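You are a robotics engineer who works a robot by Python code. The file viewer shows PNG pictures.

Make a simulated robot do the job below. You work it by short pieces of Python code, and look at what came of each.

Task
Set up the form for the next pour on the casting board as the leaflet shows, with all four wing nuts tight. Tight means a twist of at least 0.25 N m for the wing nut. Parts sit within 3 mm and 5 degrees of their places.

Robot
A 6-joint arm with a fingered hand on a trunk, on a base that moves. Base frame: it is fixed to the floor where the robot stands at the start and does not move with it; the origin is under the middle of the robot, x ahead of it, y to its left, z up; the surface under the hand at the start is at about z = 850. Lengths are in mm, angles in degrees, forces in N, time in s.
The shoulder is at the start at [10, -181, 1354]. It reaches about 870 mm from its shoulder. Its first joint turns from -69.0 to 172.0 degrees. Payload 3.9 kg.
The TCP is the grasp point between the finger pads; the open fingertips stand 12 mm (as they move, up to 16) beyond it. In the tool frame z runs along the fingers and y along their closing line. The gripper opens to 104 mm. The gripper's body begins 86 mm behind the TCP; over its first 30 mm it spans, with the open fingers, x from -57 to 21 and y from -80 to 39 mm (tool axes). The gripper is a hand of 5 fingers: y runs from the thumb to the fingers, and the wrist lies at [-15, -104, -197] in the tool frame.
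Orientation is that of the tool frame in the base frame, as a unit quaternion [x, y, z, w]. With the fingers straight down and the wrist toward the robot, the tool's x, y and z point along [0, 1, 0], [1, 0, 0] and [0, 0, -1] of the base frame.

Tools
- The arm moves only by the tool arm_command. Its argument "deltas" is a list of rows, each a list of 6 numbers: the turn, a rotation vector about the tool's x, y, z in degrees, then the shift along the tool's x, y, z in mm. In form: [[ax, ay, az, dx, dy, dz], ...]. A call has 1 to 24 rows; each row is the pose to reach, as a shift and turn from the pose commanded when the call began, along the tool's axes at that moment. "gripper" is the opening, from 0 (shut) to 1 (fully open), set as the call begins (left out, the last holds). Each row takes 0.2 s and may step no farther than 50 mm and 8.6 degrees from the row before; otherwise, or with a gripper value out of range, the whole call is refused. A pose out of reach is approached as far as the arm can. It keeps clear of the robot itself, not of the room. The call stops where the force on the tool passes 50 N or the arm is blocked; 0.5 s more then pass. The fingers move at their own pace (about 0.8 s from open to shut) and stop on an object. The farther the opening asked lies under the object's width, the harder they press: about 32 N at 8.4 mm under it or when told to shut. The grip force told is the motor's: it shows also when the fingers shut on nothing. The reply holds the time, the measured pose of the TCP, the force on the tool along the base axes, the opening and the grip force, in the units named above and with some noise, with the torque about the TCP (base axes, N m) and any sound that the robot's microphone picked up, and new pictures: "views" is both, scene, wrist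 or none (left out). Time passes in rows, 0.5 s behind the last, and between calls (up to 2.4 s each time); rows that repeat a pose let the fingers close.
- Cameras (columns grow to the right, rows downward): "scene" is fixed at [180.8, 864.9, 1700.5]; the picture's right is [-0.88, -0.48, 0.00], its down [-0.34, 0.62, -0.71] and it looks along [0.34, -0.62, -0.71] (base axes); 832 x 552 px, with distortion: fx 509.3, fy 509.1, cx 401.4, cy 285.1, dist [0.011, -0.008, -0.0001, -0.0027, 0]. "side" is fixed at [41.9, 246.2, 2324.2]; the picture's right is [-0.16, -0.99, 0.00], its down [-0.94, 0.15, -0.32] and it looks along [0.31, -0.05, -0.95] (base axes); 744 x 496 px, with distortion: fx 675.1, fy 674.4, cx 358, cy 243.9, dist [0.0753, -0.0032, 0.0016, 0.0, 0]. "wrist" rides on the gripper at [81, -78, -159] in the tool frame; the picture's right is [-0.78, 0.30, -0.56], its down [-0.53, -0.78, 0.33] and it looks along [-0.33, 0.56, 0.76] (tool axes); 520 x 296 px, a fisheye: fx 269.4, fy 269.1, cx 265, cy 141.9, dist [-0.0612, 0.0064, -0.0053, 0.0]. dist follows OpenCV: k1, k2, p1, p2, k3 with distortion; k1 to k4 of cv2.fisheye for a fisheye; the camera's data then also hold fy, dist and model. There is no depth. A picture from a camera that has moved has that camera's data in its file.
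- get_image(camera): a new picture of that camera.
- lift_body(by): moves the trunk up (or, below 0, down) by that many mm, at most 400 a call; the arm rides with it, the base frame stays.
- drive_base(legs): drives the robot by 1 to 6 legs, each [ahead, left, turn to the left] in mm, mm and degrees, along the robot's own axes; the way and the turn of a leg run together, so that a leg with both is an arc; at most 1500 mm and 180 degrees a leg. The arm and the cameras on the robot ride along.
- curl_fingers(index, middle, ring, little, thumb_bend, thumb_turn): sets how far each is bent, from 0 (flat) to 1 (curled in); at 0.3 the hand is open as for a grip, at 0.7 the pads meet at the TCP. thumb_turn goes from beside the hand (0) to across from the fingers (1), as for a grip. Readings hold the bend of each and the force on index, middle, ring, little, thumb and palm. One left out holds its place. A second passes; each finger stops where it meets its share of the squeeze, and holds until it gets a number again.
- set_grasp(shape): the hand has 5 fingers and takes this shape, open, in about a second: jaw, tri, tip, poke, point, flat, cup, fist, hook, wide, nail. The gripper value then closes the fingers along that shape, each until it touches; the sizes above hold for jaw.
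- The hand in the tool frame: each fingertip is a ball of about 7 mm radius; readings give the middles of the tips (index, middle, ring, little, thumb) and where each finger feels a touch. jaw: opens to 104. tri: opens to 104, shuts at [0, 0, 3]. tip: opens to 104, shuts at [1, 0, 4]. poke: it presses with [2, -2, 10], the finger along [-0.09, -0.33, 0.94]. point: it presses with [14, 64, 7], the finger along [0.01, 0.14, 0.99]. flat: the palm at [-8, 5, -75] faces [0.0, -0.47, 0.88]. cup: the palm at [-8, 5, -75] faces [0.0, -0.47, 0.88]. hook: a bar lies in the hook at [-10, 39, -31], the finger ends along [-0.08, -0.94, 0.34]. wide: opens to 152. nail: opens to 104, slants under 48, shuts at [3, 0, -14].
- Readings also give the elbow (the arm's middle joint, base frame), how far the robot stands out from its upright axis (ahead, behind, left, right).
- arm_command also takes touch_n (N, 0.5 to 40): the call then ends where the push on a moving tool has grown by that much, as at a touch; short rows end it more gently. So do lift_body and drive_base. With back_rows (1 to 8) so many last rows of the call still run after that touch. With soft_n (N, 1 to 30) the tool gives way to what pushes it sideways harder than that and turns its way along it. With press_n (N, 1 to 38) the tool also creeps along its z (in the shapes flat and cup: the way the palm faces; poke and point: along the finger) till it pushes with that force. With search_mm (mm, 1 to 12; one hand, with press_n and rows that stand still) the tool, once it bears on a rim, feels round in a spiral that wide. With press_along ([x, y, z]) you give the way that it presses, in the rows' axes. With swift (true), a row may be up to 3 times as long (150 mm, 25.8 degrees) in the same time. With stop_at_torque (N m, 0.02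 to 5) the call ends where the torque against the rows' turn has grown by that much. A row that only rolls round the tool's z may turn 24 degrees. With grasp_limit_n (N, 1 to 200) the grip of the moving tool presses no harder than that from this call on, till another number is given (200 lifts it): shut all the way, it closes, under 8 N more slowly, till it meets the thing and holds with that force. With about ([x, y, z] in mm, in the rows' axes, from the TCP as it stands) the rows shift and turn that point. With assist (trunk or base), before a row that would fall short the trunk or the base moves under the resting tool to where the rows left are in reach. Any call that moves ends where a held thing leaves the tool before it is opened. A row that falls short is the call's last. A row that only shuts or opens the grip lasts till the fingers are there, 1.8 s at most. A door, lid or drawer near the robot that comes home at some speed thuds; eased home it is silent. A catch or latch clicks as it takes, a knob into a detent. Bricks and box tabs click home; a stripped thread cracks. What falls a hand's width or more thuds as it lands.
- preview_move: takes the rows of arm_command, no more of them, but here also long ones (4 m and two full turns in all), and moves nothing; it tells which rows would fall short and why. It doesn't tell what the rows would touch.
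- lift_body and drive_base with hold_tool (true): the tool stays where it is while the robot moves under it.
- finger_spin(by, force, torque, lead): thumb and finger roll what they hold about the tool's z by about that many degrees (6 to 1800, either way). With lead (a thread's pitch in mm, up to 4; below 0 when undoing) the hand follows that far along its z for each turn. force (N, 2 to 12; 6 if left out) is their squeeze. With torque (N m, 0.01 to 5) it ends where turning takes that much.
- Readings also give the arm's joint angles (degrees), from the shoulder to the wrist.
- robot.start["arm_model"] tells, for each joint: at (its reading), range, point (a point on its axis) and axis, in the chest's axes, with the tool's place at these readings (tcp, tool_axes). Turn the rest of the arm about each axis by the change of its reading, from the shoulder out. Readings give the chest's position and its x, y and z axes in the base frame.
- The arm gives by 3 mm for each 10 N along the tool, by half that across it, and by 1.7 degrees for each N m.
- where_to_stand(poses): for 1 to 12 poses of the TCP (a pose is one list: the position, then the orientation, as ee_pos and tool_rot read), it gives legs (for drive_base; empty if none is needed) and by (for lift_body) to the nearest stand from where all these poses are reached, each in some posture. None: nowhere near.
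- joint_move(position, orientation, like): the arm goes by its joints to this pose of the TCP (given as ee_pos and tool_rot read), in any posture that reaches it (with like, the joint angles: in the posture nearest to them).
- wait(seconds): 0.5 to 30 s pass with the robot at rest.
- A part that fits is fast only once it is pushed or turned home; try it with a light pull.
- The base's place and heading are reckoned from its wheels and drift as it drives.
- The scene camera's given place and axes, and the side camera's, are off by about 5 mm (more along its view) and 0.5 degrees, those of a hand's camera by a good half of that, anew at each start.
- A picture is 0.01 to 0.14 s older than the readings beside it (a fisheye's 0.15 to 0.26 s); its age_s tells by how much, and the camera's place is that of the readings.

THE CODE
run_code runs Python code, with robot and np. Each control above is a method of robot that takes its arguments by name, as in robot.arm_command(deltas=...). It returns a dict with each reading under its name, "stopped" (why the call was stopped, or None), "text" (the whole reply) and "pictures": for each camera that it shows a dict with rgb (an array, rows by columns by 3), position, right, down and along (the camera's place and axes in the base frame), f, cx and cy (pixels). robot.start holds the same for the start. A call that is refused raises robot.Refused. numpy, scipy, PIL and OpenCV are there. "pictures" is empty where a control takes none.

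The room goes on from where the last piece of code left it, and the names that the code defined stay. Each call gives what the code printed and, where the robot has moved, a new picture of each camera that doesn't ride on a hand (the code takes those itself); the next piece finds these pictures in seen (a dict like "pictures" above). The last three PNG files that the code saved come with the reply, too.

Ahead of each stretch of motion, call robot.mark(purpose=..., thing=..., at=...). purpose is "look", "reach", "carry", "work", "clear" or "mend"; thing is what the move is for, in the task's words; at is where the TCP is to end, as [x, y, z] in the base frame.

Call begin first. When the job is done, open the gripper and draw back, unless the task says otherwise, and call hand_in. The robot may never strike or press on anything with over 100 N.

Request:
begin()

```text
The code runs in /workdir/runs/start0.
t: 0.0
ee_pos: [600.8, -319.8, 1195.6]
tool_rot: [0.707, 0.707, 0.0, -0.002]
wrist_force: [0.6, 0.5, -0.2]
moment: [0.03, 0.01, 0.03]
finger_gap: 103.5
grasp_force: 0.0
shape: jaw
bend: [0.3, 0.3, 0.3, 0.3, 0.3, 0.97]
finger forces: [0.1, 0.0, 0.1, 0.0, 0.0, 0.0]
fingertips: [[5.6, 57.3, 2.6], [-10.8, 59.1, 4.2], [-27.5, 59.2, 0.6], [-42.1, 56.7, -19.2], [-0.1, -59.0, 1.7]]
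joint angles: [51.7, 13.9, 0.0, 89.1, 13.8, -103.8, -0.3]
elbow: [281.2, -259.6, 1180.1]
trunk travel left (down, up): [-457.0, 0.0]
robot x, y, heading: [0.9, 0.2, 0.1]
stands out: [677.0, 284.0, 284.0, 382.0]
chest position: [-27.4, -2.9, 1353.5]
chest axes: [[1.0, 0.0, -0.0017], [0.0, 1.0, 0.0026], [0.0017, -0.0026, 1.0]]
at 0 s; pictures: scene, side
```

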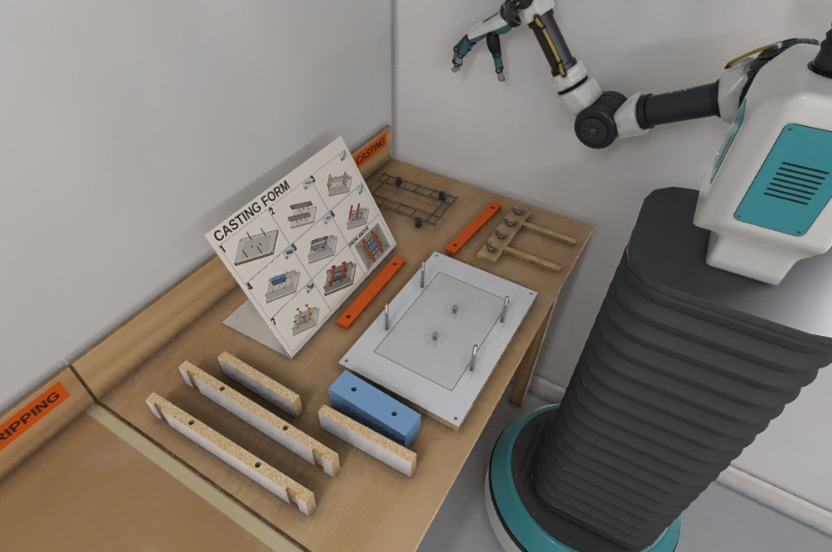

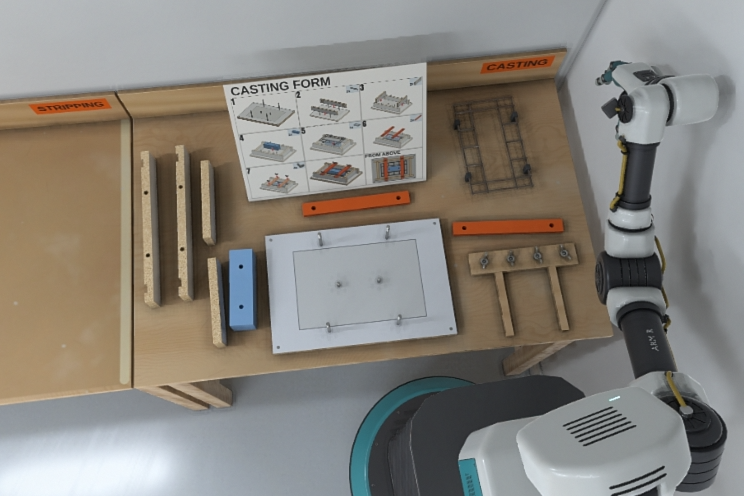

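```python
from PIL import Image
import cv2, os
print(robot.start.keys())
for k,v in robot.start.items():
    if k not in('pictures','text'): print(k,v)
P=robot.start['pictures']
for k,v in P.items():
    print(k,{a:b for a,b in v.items() if a!='rgb'})
def crop(img,x0,y0,x1,y1,s,name):
    im=Image.fromarray(img[y0:y1,x0:x1]).resize((int((x1-x0)*s),int((y1-y0)*s)),Image.LANCZOS); im.save(name)
crop(P['side']['rgb'],215,55,440,210,6,'a.png')
crop(P['scene']['rgb'],195,125,410,365,5,'b.png')
r=robot.get_image(camera='wrist')
print(r.keys())
Image.fromarray(r['pictures']['wrist']['rgb']).resize((1040,592)).save('c.png')
print({a:b for a,b in r['pictures']['wrist'].items() if a!='rgb'})
```

```text
dict_keys(['stopped', 'text', 't', 'ee_pos', 'tool_rot', 'wrist_force', 'moment', 'finger_gap', 'grasp_force', 'shape', 'bend', 'finger forces', 'fingertips', 'joint angles', 'elbow', 'trunk travel left (down, up)', 'robot x, y, heading', 'stands out', 'chest position', 'chest axes', 'pictures', 'arm_model'])
stopped None
t 0.0
ee_pos [600.8, -319.8, 1195.6]
tool_rot [0.707, 0.707, 0.0, -0.002]
wrist_force [0.6, 0.5, -0.2]
moment [0.03, 0.01, 0.03]
finger_gap 103.5
grasp_force 0.0
shape jaw
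bend [0.3, 0.3, 0.3, 0.3, 0.3, 0.97]
finger forces [0.1, 0.0, 0.1, 0.0, 0.0, 0.0]
fingertips [[5.6, 57.3, 2.6], [-10.8, 59.1, 4.2], [-27.5, 59.2, 0.6], [-42.1, 56.7, -19.2], [-0.1, -59.0, 1.7]]
joint angles [51.7, 13.9, 0.0, 89.1, 13.8, -103.8, -0.3]
elbow [281.2, -259.6, 1180.1]
trunk travel left (down, up) [-457.0, 0.0]
robot x, y, heading [0.9, 0.2, 0.1]
stands out [677.0, 284.0, 284.0, 382.0]
chest position [-27.4, -2.9, 1353.5]
chest axes [[1.0, 0.0, -0.0017], [0.0, 1.0, 0.0026], [0.0017, -0.0026, 1.0]]
arm_model {'at': [51.72, 13.91, 0.0, 89.13, 13.78, -103.84, -0.29], 'range': [[-66.0, 170.0], [-23.0, 147.0], [0.0, 0.0], [2.0, 144.0], [-164.0, 164.0], [-115.0, 115.0], [-172.0, 172.0]], 'point': [[37.8, -108.0, 1.4], [37.8, -177.7, 1.6], [113.5, -201.7, -58.0], [308.7, -257.7, -173.4], [392.3, -265.1, -116.3], [521.8, -327.2, 43.9], [555.0, -327.4, 0.1]], 'axis': [[0.0, -1.0, 0.0026], [-0.6182, -0.0021, -0.786], [0.0, 0.0, 0.0], [-0.1889, -0.9703, 0.1511], [0.6297, -0.0016, 0.7769], [-0.004, -1.0, 0.0012], [0.6037, -0.0034, -0.7972]], 'slides': [False, False, False, False, False, False, False], 'tcp': [626.7, -313.0, -153.2], 'tool_axes': [[0.0, 1.0, -0.0042], [1.0, 0.0, 0.0024], [0.0024, -0.0042, -1.0]]}
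scene {'position': array([ 180.8,  864.9, 1700.5]), 'right': array([-0.8791, -0.4767,  0.    ]), 'down': array([-0.3363,  0.6202, -0.7087]), 'along': array([ 0.3378, -0.623 , -0.7055]), 'f': 509.3, 'cx': 401.4, 'cy': 285.1, 'fy': 509.1, 'dist': array([ 0.011 , -0.008 , -0.0001, -0.0027,  0.    ]), 'model': 'radial', 'age_s': 0.053}
wrist {'position': array([ 522.9, -237.5, 1356. ]), 'right': array([ 0.2958, -0.7764,  0.5565]), 'down': array([-0.777 , -0.5345, -0.3326]), 'along': array([ 0.5557, -0.3339, -0.7613]), 'f': 269.4, 'cx': 265.0, 'cy': 141.9, 'fy': 269.1, 'dist': array([-0.0612,  0.0064, -0.0053,  0.    ]), 'model': 'fisheye', 'age_s': 0.196}
side {'position': array([  41.9,  246.2, 2324.2]), 'right': array([-0.1603, -0.9871,  0.    ]), 'down': array([-0.9364,  0.152 , -0.3164]), 'along': array([ 0.3123, -0.0507, -0.9486]), 'f': 675.1, 'cx': 358.0, 'cy': 243.9, 'fy': 674.4, 'dist': array([ 0.0753, -0.0032,  0.0016,  0.    ,  0.    ]), 'model': 'radial', 'age_s': 0.115}
dict_keys(['stopped', 'text', 'taken', 'pictures'])
{'position': array([ 522.9, -237.5, 1356. ]), 'right': array([ 0.2958, -0.7764,  0.5565]), 'down': array([-0.777 , -0.5345, -0.3326]), 'along': array([ 0.5557, -0.3339, -0.7613]), 'f': 269.4, 'cx': 265.0, 'cy': 141.9, 'fy': 269.1, 'dist': array([-0.0612,  0.0064, -0.0053,  0.    ]), 'model': 'fisheye', 'age_s': 0.196}
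at 0 s; pictures: a.png, b.png, c.png
```

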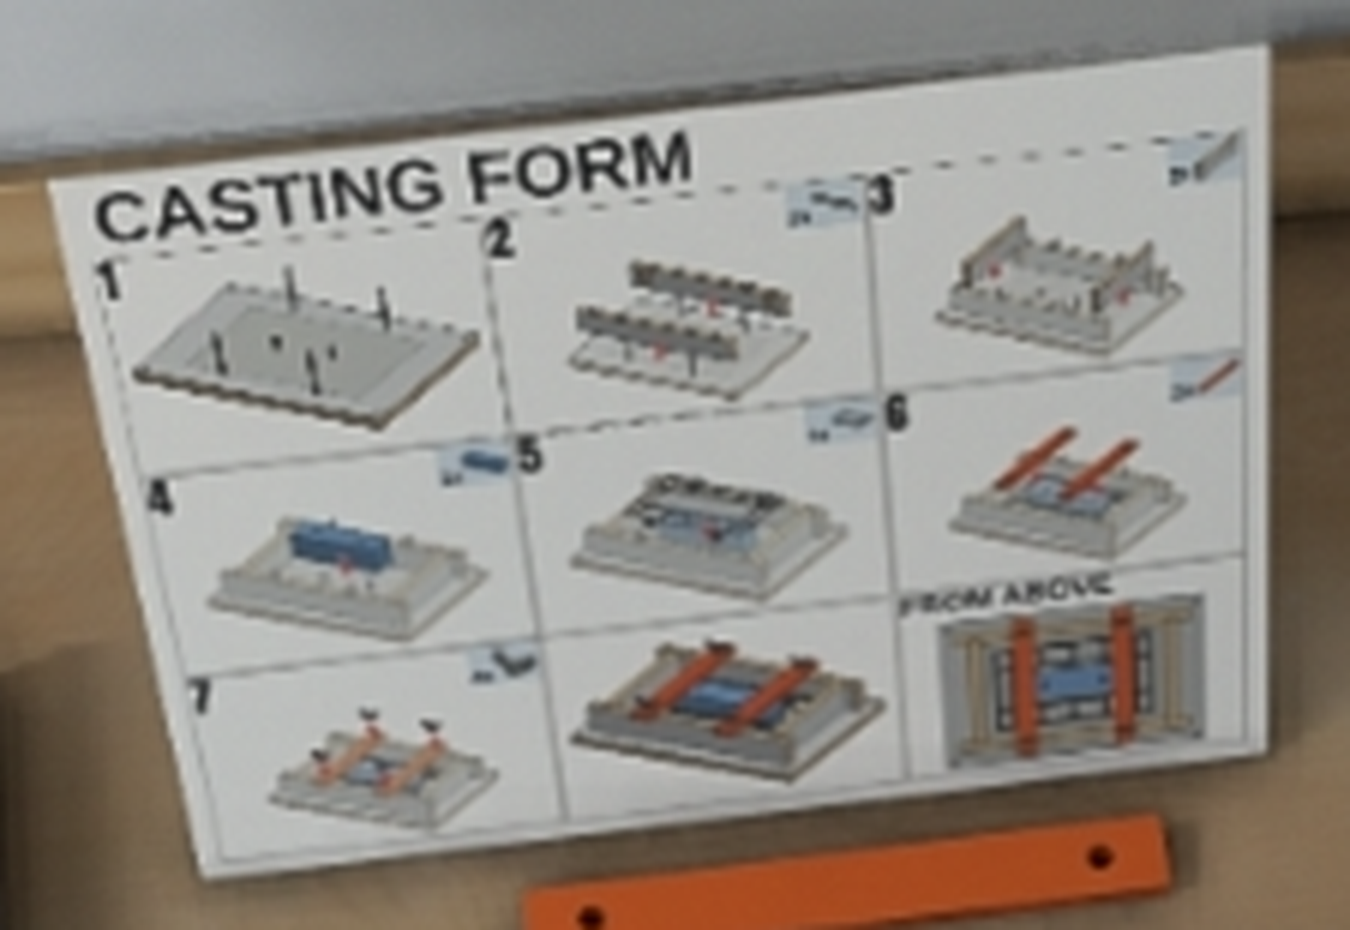

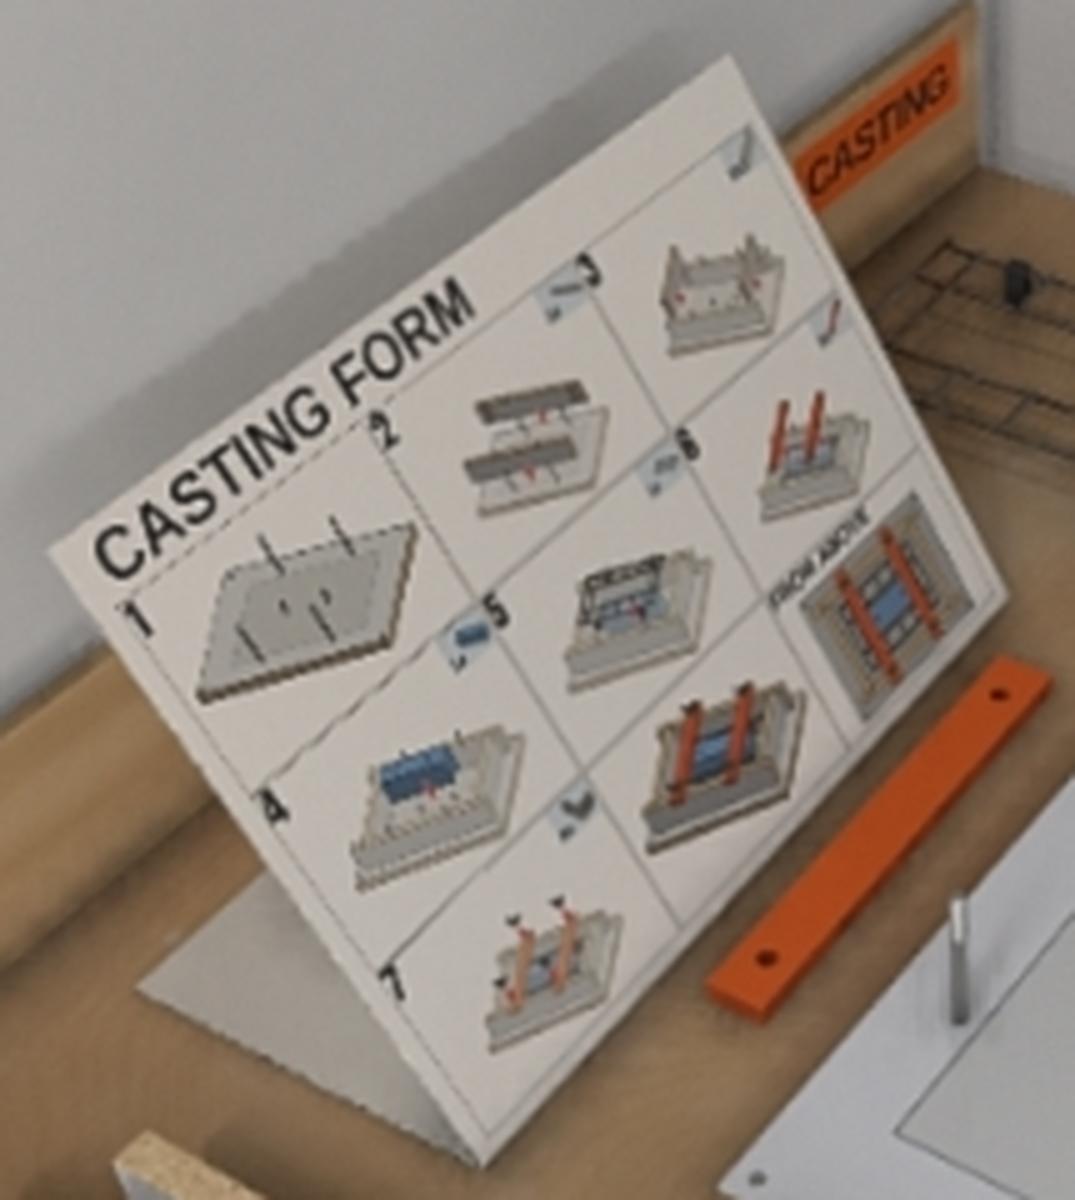

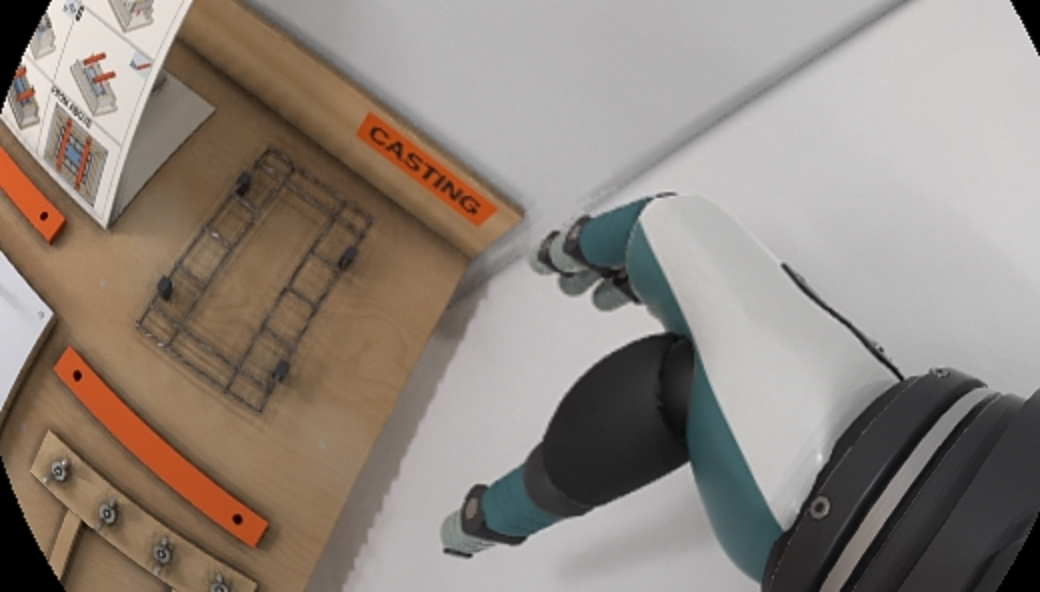

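```python
def avg(cam,n=8):
    ims=[];
    for i in range(n):
        p=robot.get_image(camera=cam)['pictures'][cam]; ims.append(p['rgb'].astype(float))
    p=dict(p); p['rgb']=np.clip(np.mean(ims,0)+.5,0,255).astype(np.uint8); p['std']=np.std(ims,0).mean()
    return p
S0=avg('scene',12); D0=avg('side',12); W0=avg('wrist',12)
print(S0['std'],D0['std'],W0['std'])
def grid(img,x0,y0,x1,y1,s,name,step=10,pts=None,lines=None):
    # pixel centre (u,v) -> ((u-x0+.5)*s)
    a=cv2.resize(np.ascontiguousarray(img[y0:y1,x0:x1]),None,fx=s,fy=s,interpolation=cv2.INTER_CUBIC)
    for u in range((x0+step-1)//step*step,x1,step):
        X=int((u-x0+.5)*s); cv2.line(a,(X,0),(X,8),(255,255,0),1); cv2.putText(a,str(u),(X-12,20),0,.38,(255,255,0),1)
    for v in range((y0+step-1)//step*step,y1,step):
        Y=int((v-y0+.5)*s); cv2.line(a,(0,Y),(8,Y),(255,255,0),1); cv2.putText(a,str(v),(10,Y+4),0,.38,(255,255,0),1)
    f=lambda p:(int(round((p[0]-x0+.5)*s)),int(round((p[1]-y0+.5)*s)))
    if pts is not None:
        for p in pts: cv2.drawMarker(a,f(p),(0,255,0),cv2.MARKER_CROSS,9,1)
    if lines is not None:
        for l in lines:
            for p,q in zip(l[:-1],l[1:]): cv2.line(a,f(p),f(q),(0,255,0),1,cv2.LINE_AA)
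    Image.fromarray(a).save(name)
grid(D0['rgb'],125,135,275,360,6,'a.png')
grid(S0['rgb'],135,335,435,525,5,'b.png')
grid(D0['rgb'],255,180,475,365,6,'c.png')
```

```text
0.7163955463202133 0.7165969959638001 5.210411817984076
at 0 s; pictures: a.png, b.png, c.png
```

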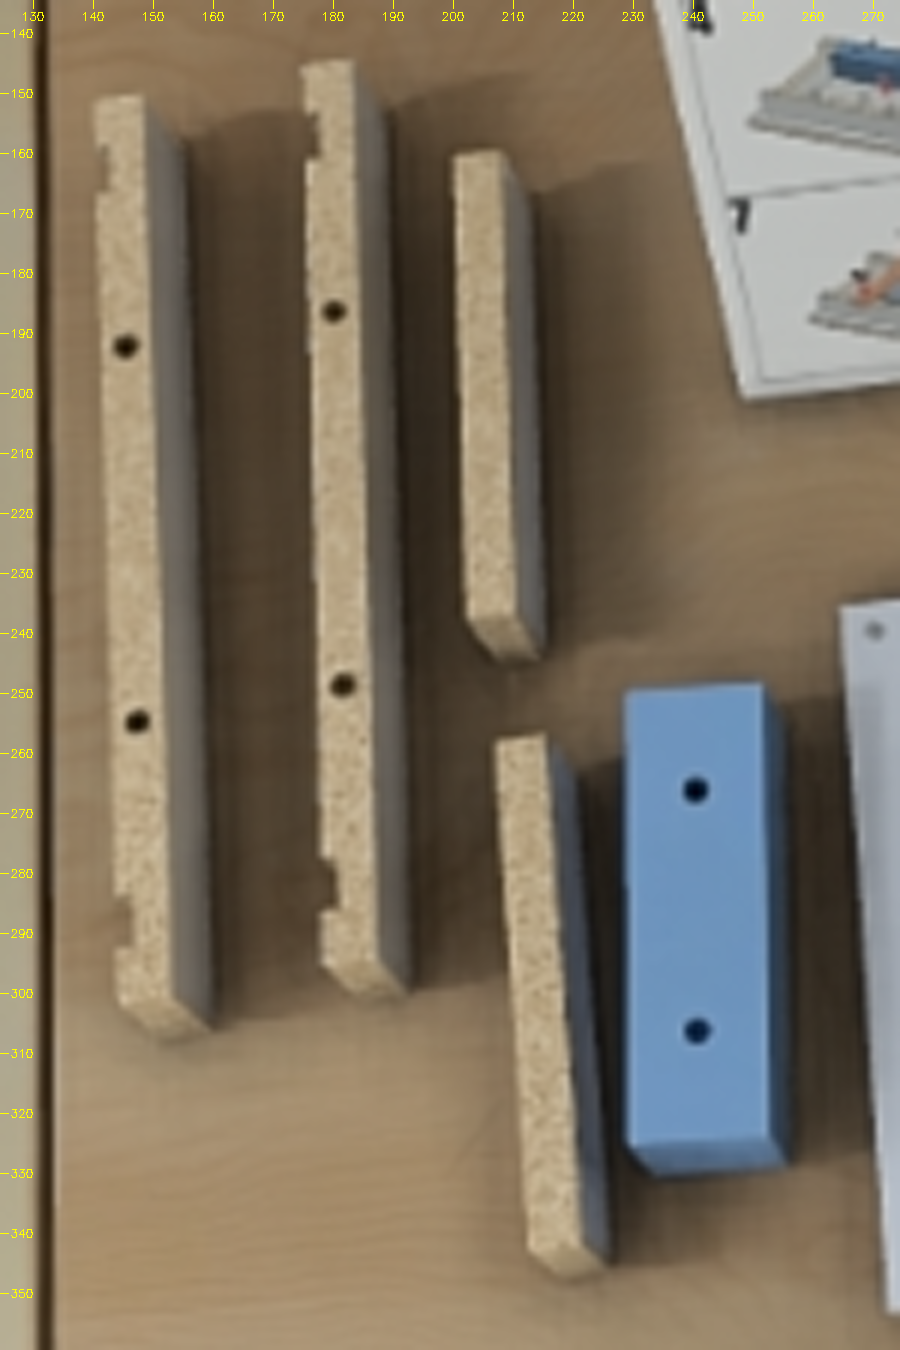

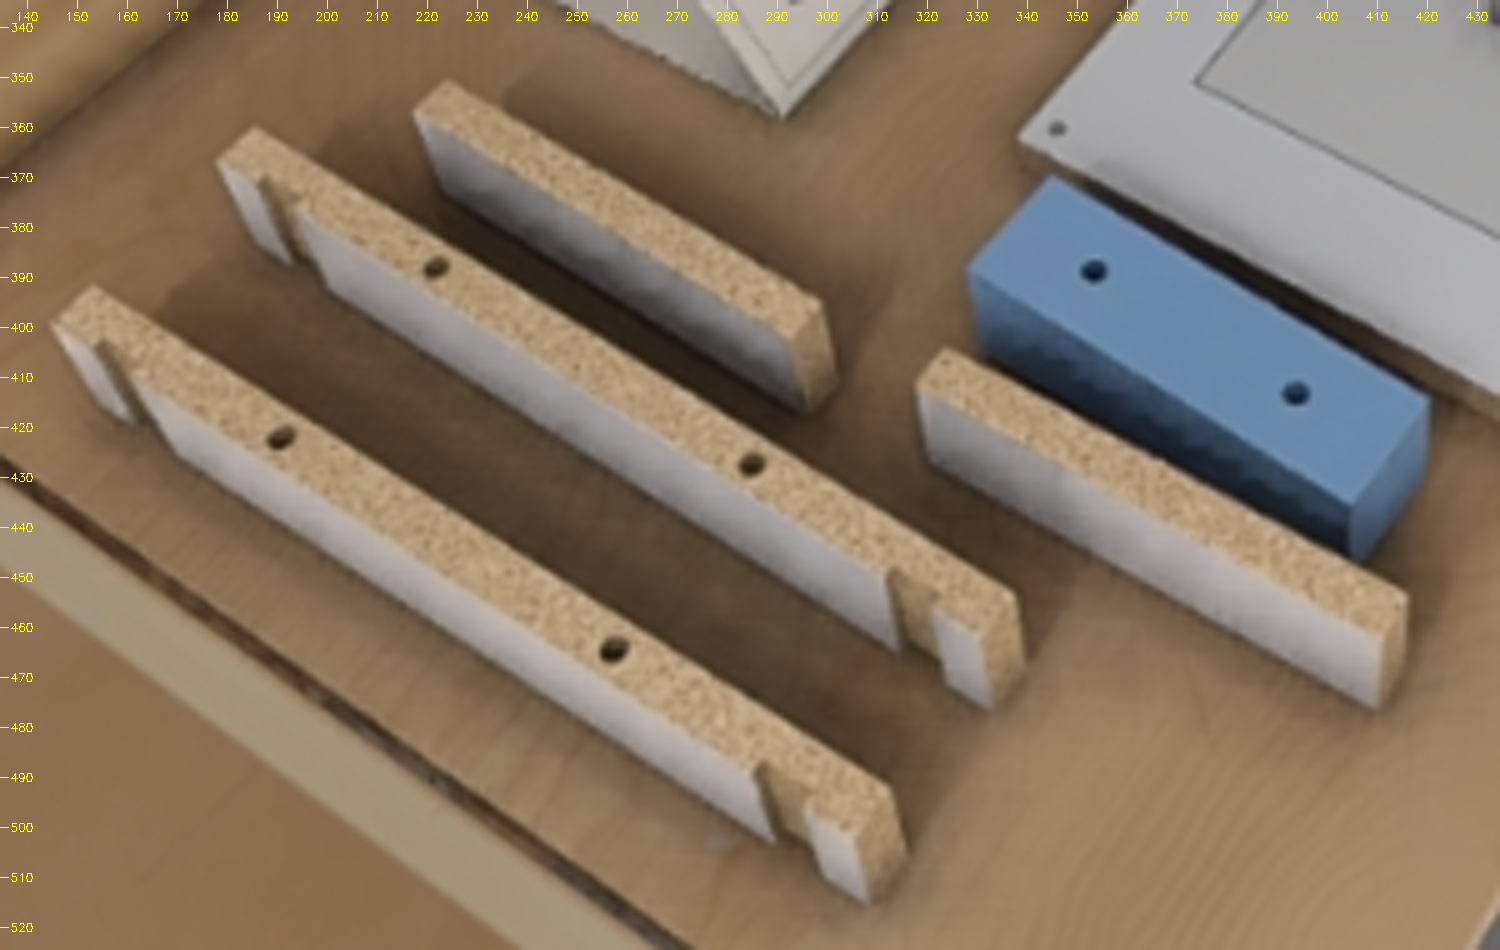

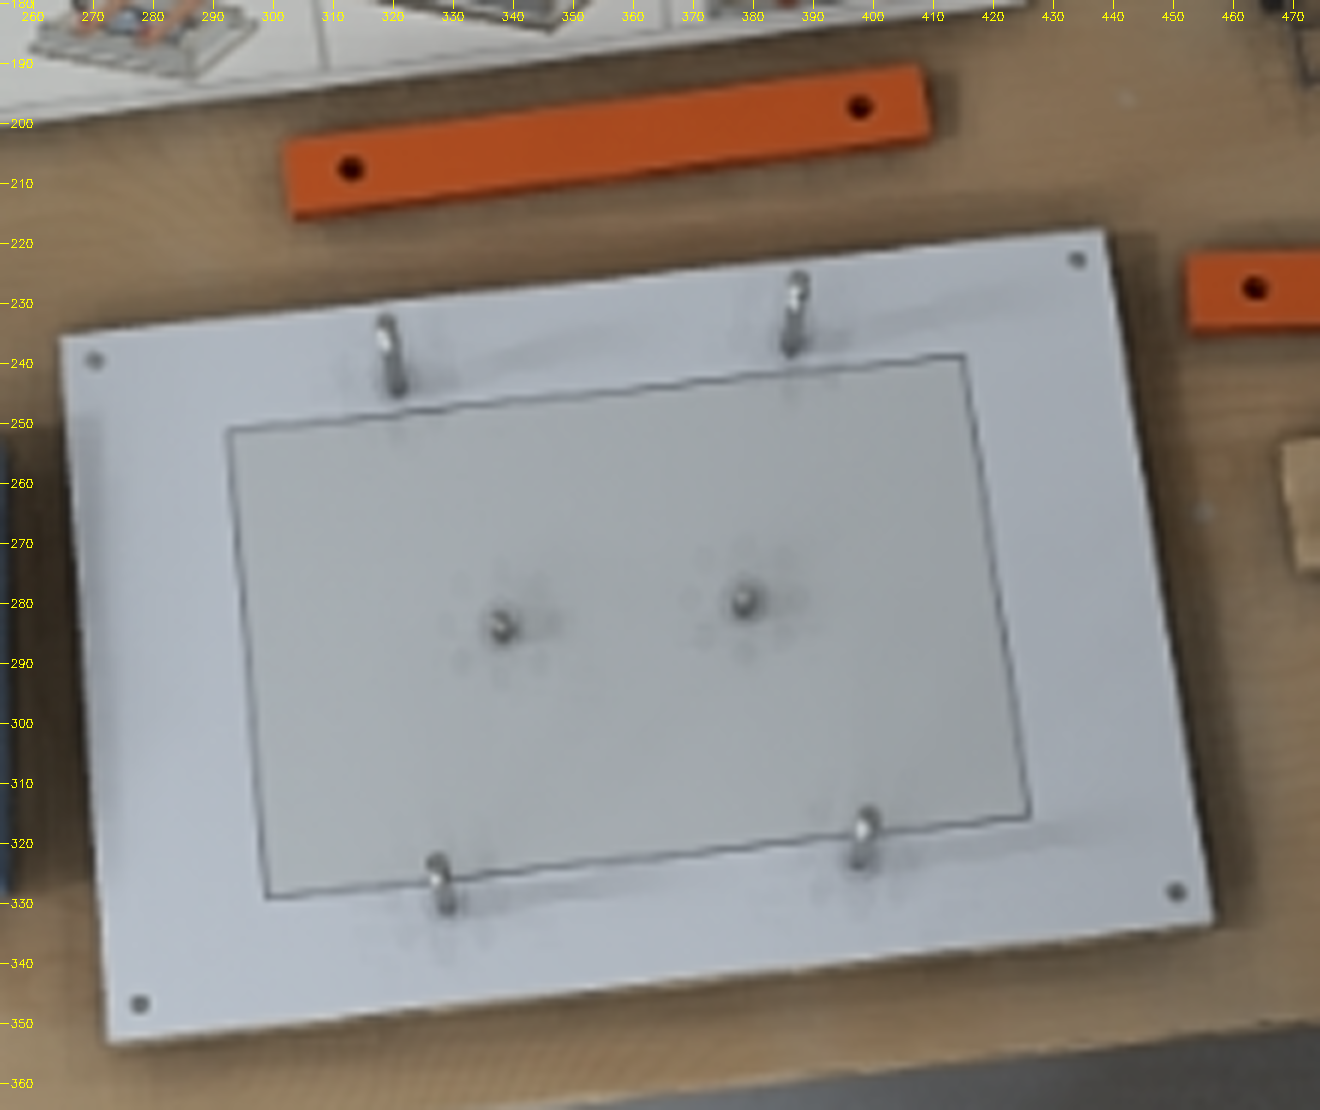

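```python
grid(S0['rgb'],325,240,550,440,6,'a.png')
grid(S0['rgb'],360,160,600,285,6,'b.png')
grid(D0['rgb'],435,85,620,345,5,'c.png')
```

```text
at 0 s; pictures: a.png, b.png, c.png
```

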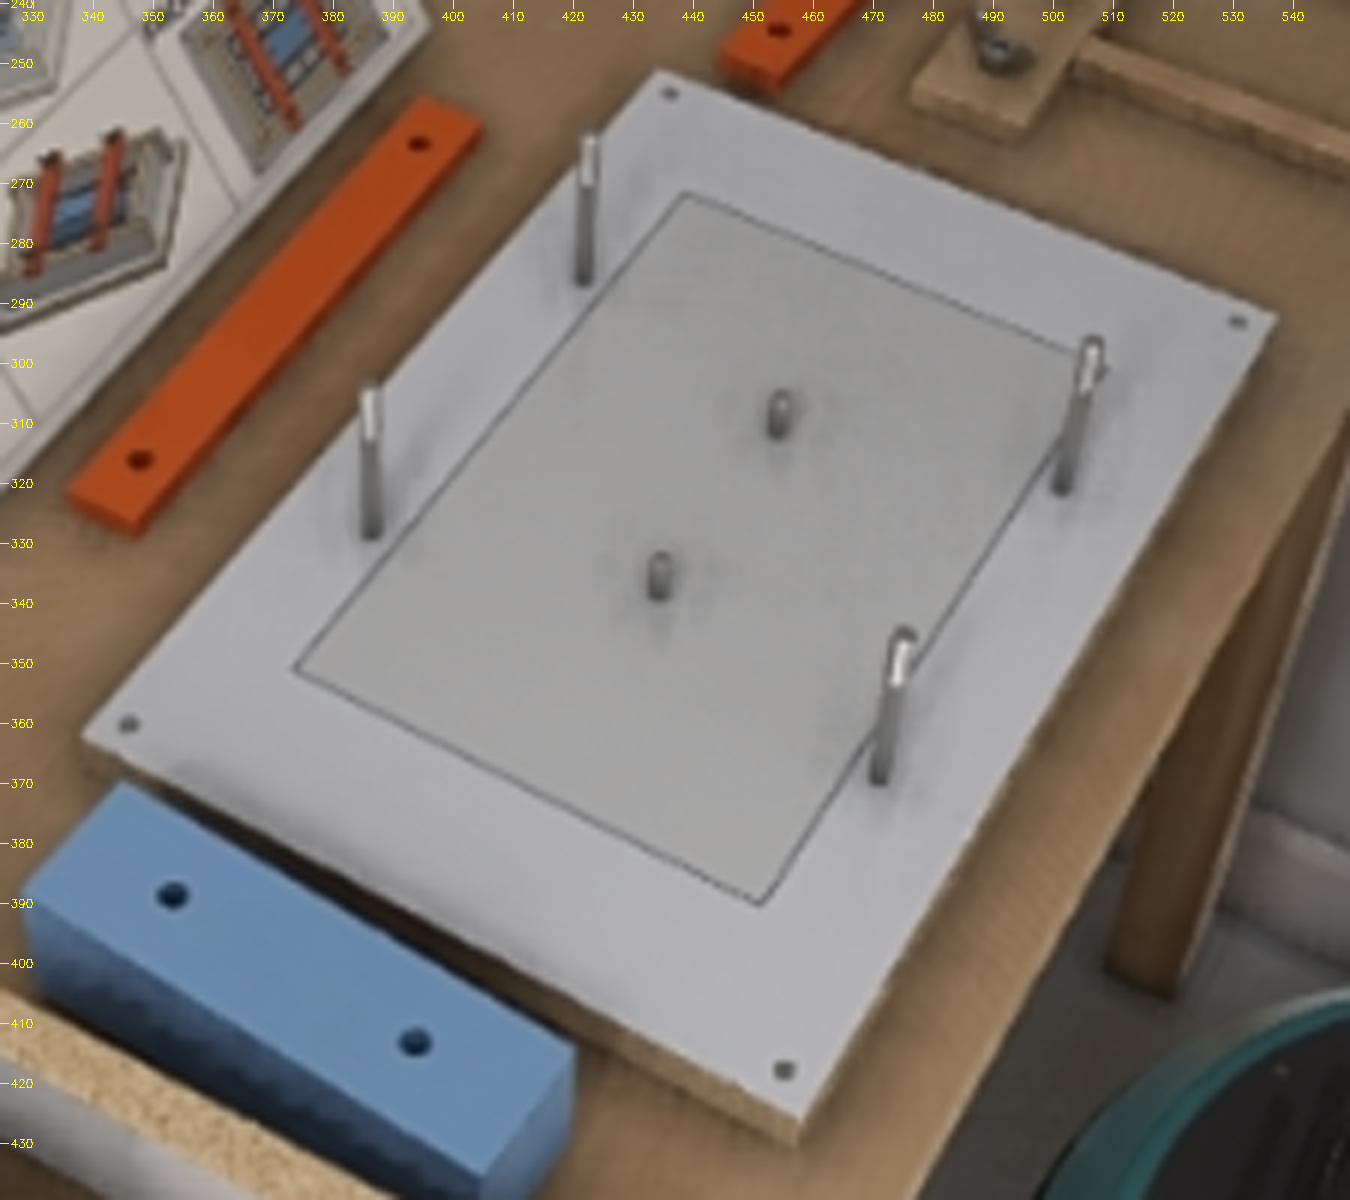

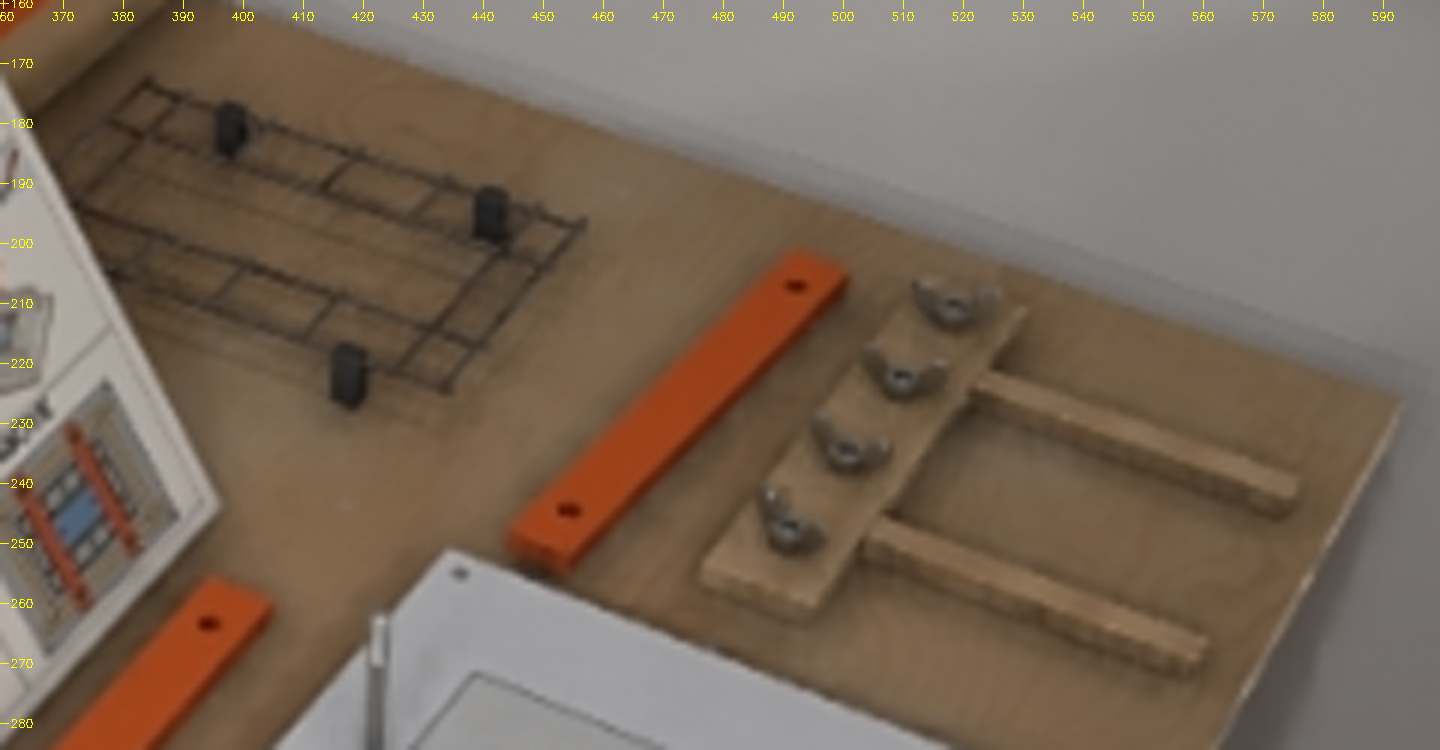

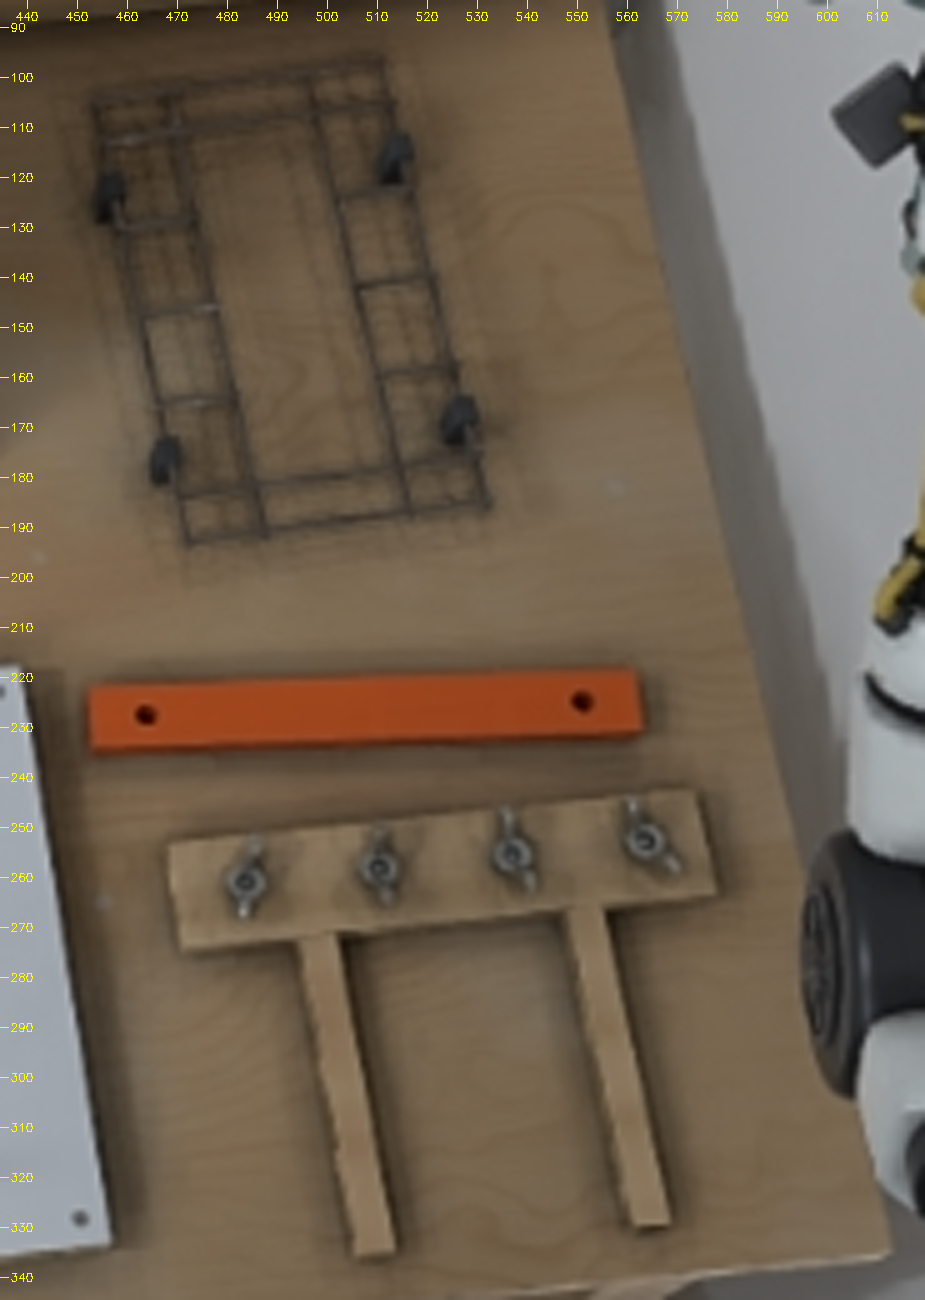

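```python
from scipy.spatial.transform import Rotation as Rot
from scipy.optimize import least_squares
np.set_printoptions(precision=2,suppress=True,linewidth=160)
class Cam:
    def __init__(s,p):
        s.C=np.array(p['position'],float); R=np.array([p['right'],p['down'],p['along']],float)
        U,_,V=np.linalg.svd(R); s.R=U@V
        s.f=p['f'];s.fy=p['fy'];s.cx=p['cx'];s.cy=p['cy'];s.d=np.array(p['dist'],float);s.model=p['model'];s.rgb=p.get('rgb')
    def adj(s,x):
        import copy
        c=copy.copy(s); c.R=Rot.from_rotvec(np.radians(x[:3])).as_matrix()@s.R; c.C=s.C+s.R.T@np.array(x[3:6]); return c
    def proj(s,X):
        X=np.array(X,float); one=X.ndim==1; X=np.atleast_2d(X); q=(X-s.C)@s.R.T
        if s.model=='fisheye':
            r=np.hypot(q[:,0],q[:,1])+1e-12; th=np.arctan2(r,q[:,2]); k=s.d
            td=th*(1+k[0]*th**2+k[1]*th**4+k[2]*th**6+k[3]*th**8); x=q[:,0]/r*td; y=q[:,1]/r*td
        else:
            a=q[:,0]/q[:,2]; b=q[:,1]/q[:,2]; r2=a*a+b*b; k1,k2,p1,p2,k3=s.d; m=1+k1*r2+k2*r2**2+k3*r2**3
            x=a*m+2*p1*a*b+p2*(r2+2*a*a); y=b*m+p1*(r2+2*b*b)+2*p2*a*b
        o=np.c_[s.f*x+s.cx,s.fy*y+s.cy]; return o[0] if one else o
    def ray(s,uv):
        K=np.array([[s.f,0,s.cx],[0,s.fy,s.cy],[0,0,1]]); p=np.array(uv,float).reshape(-1,1,2)
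        if s.model=='fisheye': n=cv2.fisheye.undistortPoints(p,K,s.d.reshape(4,1))
        else: n=cv2.undistortPoints(p,K,s.d)
        n=n.reshape(-1,2); d=np.c_[n,np.ones(len(n))]@s.R; d/=np.linalg.norm(d,axis=1)[:,None]
        return d[0] if np.ndim(uv)==1 else d
    def onz(s,uv,z):
        d=s.ray(uv); t=(z-s.C[2])/d[...,2]; return s.C+d*np.expand_dims(t,-1)
def tri(obs):
    A=np.zeros((3,3));b=np.zeros(3)
    for c,uv in obs:
        d=c.ray(uv);M=np.eye(3)-np.outer(d,d);A+=M;b+=M@c.C
    X=np.linalg.solve(A,b); return X,[c.proj(X)-np.array(uv) for c,uv in obs]
def blob(img,uv,r=4,ch=None):
    g=img.astype(float); g=g.mean(2) if ch is None else g[...,ch]
    u,v=uv
    for it in range(4):
        x0,y0=int(round(u)),int(round(v)); R_=int(r+2)
        Y,X=np.mgrid[y0-R_:y0+R_+1,x0-R_:x0+R_+1]; w=g[Y,X]; d=np.hypot(X-u,Y-v)
        bg=np.median(w[(d>r-0.7)&(d<r+0.7)]); mn=w[d<r].min()
        ww=np.clip(bg-w-0.25*(bg-mn),0,None)*(d<r); u=(ww*X).sum()/ww.sum(); v=(ww*Y).sum()/ww.sum()
    return np.array([u,v])
cs,cd,cw0=Cam(S0),Cam(D0),Cam(W0)
# name:(scene,side,isblob)
F={'scFL':((345.8,360.2),(270.2,239.5),1),'scFR':((436.2,255),(434,222.8),1),'scNR':((530.7,293),(450.5,328.2),1),'scNL':((455.2,417.8),(277.8,346.8),1),
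'L1f':((190.8,422),(145.4,192.2),1),'L1n':((257.3,464.5),(147.3,254.7),1),'L2f':((221.8,388),(180,186.4),1),'L2n':((284.8,427.4),(181.6,248.6),1),
'Bf':((353.2,388.7),(240.3,266.1),1),'Bn':((393.7,413.2),(240.5,306.3),1),
'b1L':((347.8,316.2),(313,207.5),1),'b1R':((394.3,263.4),(397.8,197.3),1),'b2L':((454.3,244.5),(463.7,227.5),1),'b2R':((492.2,207.1),(551,224.8),1),
'rFL':((373.5,350.8),(292.5,251.2),0),'rFR':((438.8,271.5),(415.2,238.5),0),'rNL':((451.2,390.2),(299,329.2),0),
'bdFL':((337.8,362),(264.4,235.5),0),'bdFR':((434.2,251),(438.5,217.7),0),'bdNR':((537.6,292.2),(456.8,333),0),'bdNL':((458.2,426),(272.4,353.2),0),
'sFL':((386.3,304.8),(318.8,233.4),0),'sFR':((422.8,262.3),(387.7,226.2),0),'sNR':((506.6,296.6),(399.3,315.5),0),'sNL':((475.2,345.2),(327.3,323.4),0),
'sFLb':((386.4,328.3),(320.8,244.2),0),'sFRb':((421.7,286.3),(386.4,237.4),0),'sNRb':((501.4,320.9),(397.6,323),0),'sNLb':((471,369),(329,330.5),0),
'pL':((434.6,332.7),(338.2,283),0),'pR':((454.6,305.6),(378.7,279),0),
'n1':((490.9,247.6),(483.8,260.8),0),'n2':((500.6,234.5),(510.5,258.2),0),'n3':((509.6,222.2),(537,255.4),0),'n4':((518.4,210.6),(563.6,252.7),0),
'E1a':((217.3,357),(200,160.2),0),'E1b':((224.2,350.5),(208.2,159.5),0),'E1c':((298.7,394.5),(210.2,236.5),0),'E1d':((292.3,402),(202.2,237.3),0),
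'E2a':((317.7,411.5),(207,257.6),0),'E2b':((323.5,404),(215.2,256.8),0),'E2c':((416.2,453.5),(221.3,340.5),0),'E2d':((411,462),(212.7,341.5),0),
'Ba':((328,388.2),(228.6,249.4),0),'Bb':((345.2,369.5),(251.6,248.3),0),'Bc':((420.7,414.3),(252.5,324),0),'Bd':((404.8,435.3),(229,325.2),0),
'cNL':((434.3,224.2),(472.3,193.4),0),'cNR':((456.7,196.7),(532.2,185.4),0),'cFR':((384,173.2),(511.2,97.2),0),
}
OB={}
for k,(a,b,bl) in F.items():
    if bl:
        ch=0 if k[0]=='b' else None
        a=blob(S0['rgb'],a,3.6,ch); b=blob(D0['rgb'],b,3.4,ch)
    OB[k]=(np.array(a),np.array(b),bl)
    X,e=tri([(cs,a),(cd,b)]); print(k,np.array(a),np.array(b),X,e)
```

```text
scFL [346.02 360.32] [270.34 239.66] [573.66 365.66 856.94] [array([2.64, 1.33]), array([-0.82, -2.49])]
scFR [439.71 251.12] [434.14 222.79] [544.73 -10.61 876.84] [array([1.36, 0.72]), array([-0.43, -1.6 ])]
scNR [530.92 293.15] [450.66 328.26] [304.8   -2.39 853.4 ] [array([1.7 , 0.89]), array([-0.3 , -1.98])]
scNL [455.2  417.92] [277.9  346.91] [325.59 377.88 851.97] [array([2.26, 1.36]), array([-0.27, -2.22])]
L1f [190.72 422.46] [145.5  192.32] [719.58 629.69 895.54] [array([4.09, 1.45]), array([-1.65, -2.86])]
L1n [257.24 464.74] [147.46 254.87] [569.84 634.85 891.1 ] [array([3.52, 1.58]), array([-1.08, -2.67])]
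L2f [221.74 388.26] [180.27 186.49] [721.2  550.86 895.99] [array([3.64, 1.43]), array([-1.48, -2.77])]
L2n [284.93 427.61] [181.74 248.71] [571.49 559.27 892.18] [array([3.19, 1.5 ]), array([-0.99, -2.58])]
Bf [353.32 388.93] [240.47 266.27] [509.85 435.03 891.32] [array([2.74, 1.43]), array([-0.73, -2.5 ])]
Bn [393.75 413.52] [240.7 306.4] [419.4  443.73 889.51] [array([2.55, 1.44]), array([-0.49, -2.37])]
b1L [347.85 316.27] [313.08 207.71] [638.81 258.11 850.46] [array([2.5 , 1.25]), array([-0.88, -2.5 ])]
b1R [394.34 263.49] [397.83 197.53] [632.33  57.12 850.51] [array([2.24, 1.15]), array([-0.8, -2.5])]
b2L [454.4 244.6] [463.64 227.68] [532.98 -80.45 849.52] [array([1.85, 0.96]), array([-0.58, -2.23])]
b2R [492.24 207.31] [550.92 224.92] [ 507.57 -281.02  847.18] [array([1.52, 0.78]), array([-0.5, -2. ])]
rFL [373.5 350.8] [292.5 251.2] [536.99 318.81 857.96] [array([2.36, 1.23]), array([-0.68, -2.32])]
rFR [438.8 271.5] [415.2 238.5] [522.42  36.2  856.11] [array([1.87, 0.98]), array([-0.56, -2.14])]
rNL [451.2 390.2] [299.  329.2] [356.67 327.4  854.18] [array([2.32, 1.35]), array([-0.35, -2.33])]
bdFL [337.8 362. ] [264.4 235.5] [585.43 377.84 858.2 ] [array([2.66, 1.33]), array([-0.84, -2.49])]
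bdFR [434.2 251. ] [438.5 217.7] [564.69 -26.67 855.59] [array([1.97, 1.02]), array([-0.64, -2.31])]
bdNR [537.6 292.2] [456.8 333. ] [292.37 -13.66 852.57] [array([1.64, 0.86]), array([-0.28, -1.92])]
bdNL [458.2 426. ] [272.4 353.2] [313.71 391.15 853.02] [array([2.27, 1.39]), array([-0.24, -2.21])]
sFL [386.3 304.8] [318.8 233.4] [542.7  253.15 933.13] [array([2.16, 1.12]), array([-0.67, -2.18])]
sFR [422.8 262.3] [387.7 226.2] [535.29 101.47 932.75] [array([2.01, 1.05]), array([-0.63, -2.22])]
sNR [506.6 296.6] [399.3 315.5] [334.58 111.54 931.39] [array([1.86, 0.99]), array([-0.34, -2.05])]
sNL [475.2 345.2] [327.3 323.4] [342.19 263.17 932.27] [array([2.11, 1.18]), array([-0.34, -2.16])]
sFLb [386.4 328.3] [320.8 244.2] [543.77 252.72 857.24] [array([2.35, 1.22]), array([-0.69, -2.39])]
sFRb [421.7 286.3] [386.4 237.4] [535.67 101.18 856.39] [array([1.96, 1.03]), array([-0.59, -2.17])]
sNRb [501.4 320.9] [397.6 323. ] [334.87 110.69 853.15] [array([1.79, 0.98]), array([-0.31, -1.99])]
sNLb [471 369] [329.  330.5] [342.72 262.68 854.39] [array([2.09, 1.19]), array([-0.32, -2.17])]
pL [434.6 332.7] [338.2 283. ] [441.76 227.09 873.73] [array([2.33, 1.26]), array([-0.54, -2.43])]
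pR [454.6 305.6] [378.7 279. ] [436.41 136.67 874.29] [array([2.28, 1.22]), array([-0.55, -2.49])]
n1 [490.9 247.6] [483.8 260.8] [ 444.83 -107.59  855.33] [array([1.68, 0.87]), array([-0.46, -2.05])]
n2 [500.6 234.5] [510.5 258.2] [ 441.44 -168.39  855.65] [array([1.71, 0.88]), array([-0.48, -2.15])]
n3 [509.6 222.2] [537.  255.4] [ 438.52 -228.82  855.78] [array([1.7 , 0.86]), array([-0.49, -2.18])]
n4 [518.4 210.6] [563.6 252.7] [ 435.07 -289.26  856.02] [array([1.61, 0.81]), array([-0.48, -2.11])]
E1a [217.3 357. ] [200.  160.2] [779.32 500.57 896.28] [array([3.16, 1.24]), array([-1.37, -2.47])]
E1b [224.2 350.5] [208.2 159.5] [778.64 481.9  895.83] [array([3.22, 1.29]), array([-1.4 , -2.56])]
E1c [298.7 394.5] [210.2 236.5] [589.46 494.35 894.68] [array([3.18, 1.5 ]), array([-1.04, -2.69])]
E1d [292.3 402. ] [202.2 237.3] [590.72 512.23 893.64] [array([3.18, 1.49]), array([-1.04, -2.65])]
E2a [317.7 411.5] [207.  257.6] [541.   505.79 891.66] [array([2.57, 1.29]), array([-0.74, -2.21])]
E2b [323.5 404. ] [215.2 256.8] [540.45 487.93 891.33] [array([2.72, 1.37]), array([-0.78, -2.37])]
E2c [416.2 453.5] [221.3 340.5] [350.82 491.76 888.09] [array([1.82, 1.13]), array([-0.22, -1.67])]
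E2d [411 462] [212.7 341.5] [351.41 509.73 889.06] [array([1.8 , 1.12]), array([-0.22, -1.63])]
Ba [328.  388.2] [228.6 249.4] [552.04 456.77 892.89] [array([2.52, 1.26]), array([-0.75, -2.23])]
Bb [345.2 369.5] [251.6 248.3] [546.62 406.14 893.1 ] [array([2.56, 1.3 ]), array([-0.76, -2.35])]
Bc [420.7 414.3] [252.5 324. ] [376.29 422.49 890.09] [array([2.38, 1.39]), array([-0.38, -2.25])]
Bd [404.8 435.3] [229.  325.2] [381.88 472.34 890.21] [array([2.44, 1.44]), array([-0.38, -2.25])]
cNL [434.3 224.2] [472.3 193.4] [ 607.97 -114.67  864.23] [array([1.7 , 0.88]), array([-0.6 , -2.08])]
cNR [456.7 196.7] [532.2 185.4] [ 605.81 -256.22  864.74] [array([1.83, 0.95]), array([-0.68, -2.39])]
cFR [384.  173.2] [511.2  97.2] [ 842.38 -260.21  866.26] [array([2.08, 1.1 ]), array([-0.96, -2.69])]
at 0 s; pictures: none, as the robot has not moved
```

```python
OB['scFR']=(blob(S0['rgb'],(436.2,255),2.6),OB['scFR'][1],1); print(OB['scFR'])
grid(W0['rgb'],0,0,260,296,4,'a.png',step=20)
grid(S0['rgb'],440,0,560,100,8,'b.png')
grid(D0['rgb'],580,45,660,125,8,'c.png')
for n,uv in dict(tblNL=(134,388),tblNR=(612,335),tblFR=(556,80),leafBL=(248.5,201),leafBR=(426,180),str0=(0,406)).items(): print(n,cd.onz(uv,838))
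print('leaf TL',tri([(cs,(204.5,235)),(cd,(223,85))]),'TR',tri([(cs,(340.5,136)),(cd,(426.5,62))]))
print('leg',cd.onz((222,408),0),cd.onz((510,372),0),cs.onz((517,404),0))
```

```text
(array([436.23, 255.17]), array([434.14, 222.79]), 1)
tblNL [286.9  692.59 838.  ]
tblNR [ 233.88 -349.91  838.  ]
tblFR [ 878.87 -390.92  838.  ]
leafBL [678.51 405.31 838.  ]
leafBR [664.47 -19.78 838.  ]
str0 [297.77 966.56 838.  ]
leaf TL (array([ 830.18,  401.23, 1110.9 ]), [array([3.22, 1.39]), array([-1.64, -2.56])]) TR (array([ 817.83,  -22.09, 1108.04]), [array([1.74, 0.95]), array([-0.87, -2.03])])
leg [310.54 661.64   0.  ] [ 272.37 -313.37    0.  ] [ 296.82 -280.02    0.  ]
at 0 s; pictures: a.png, b.png, c.png
```

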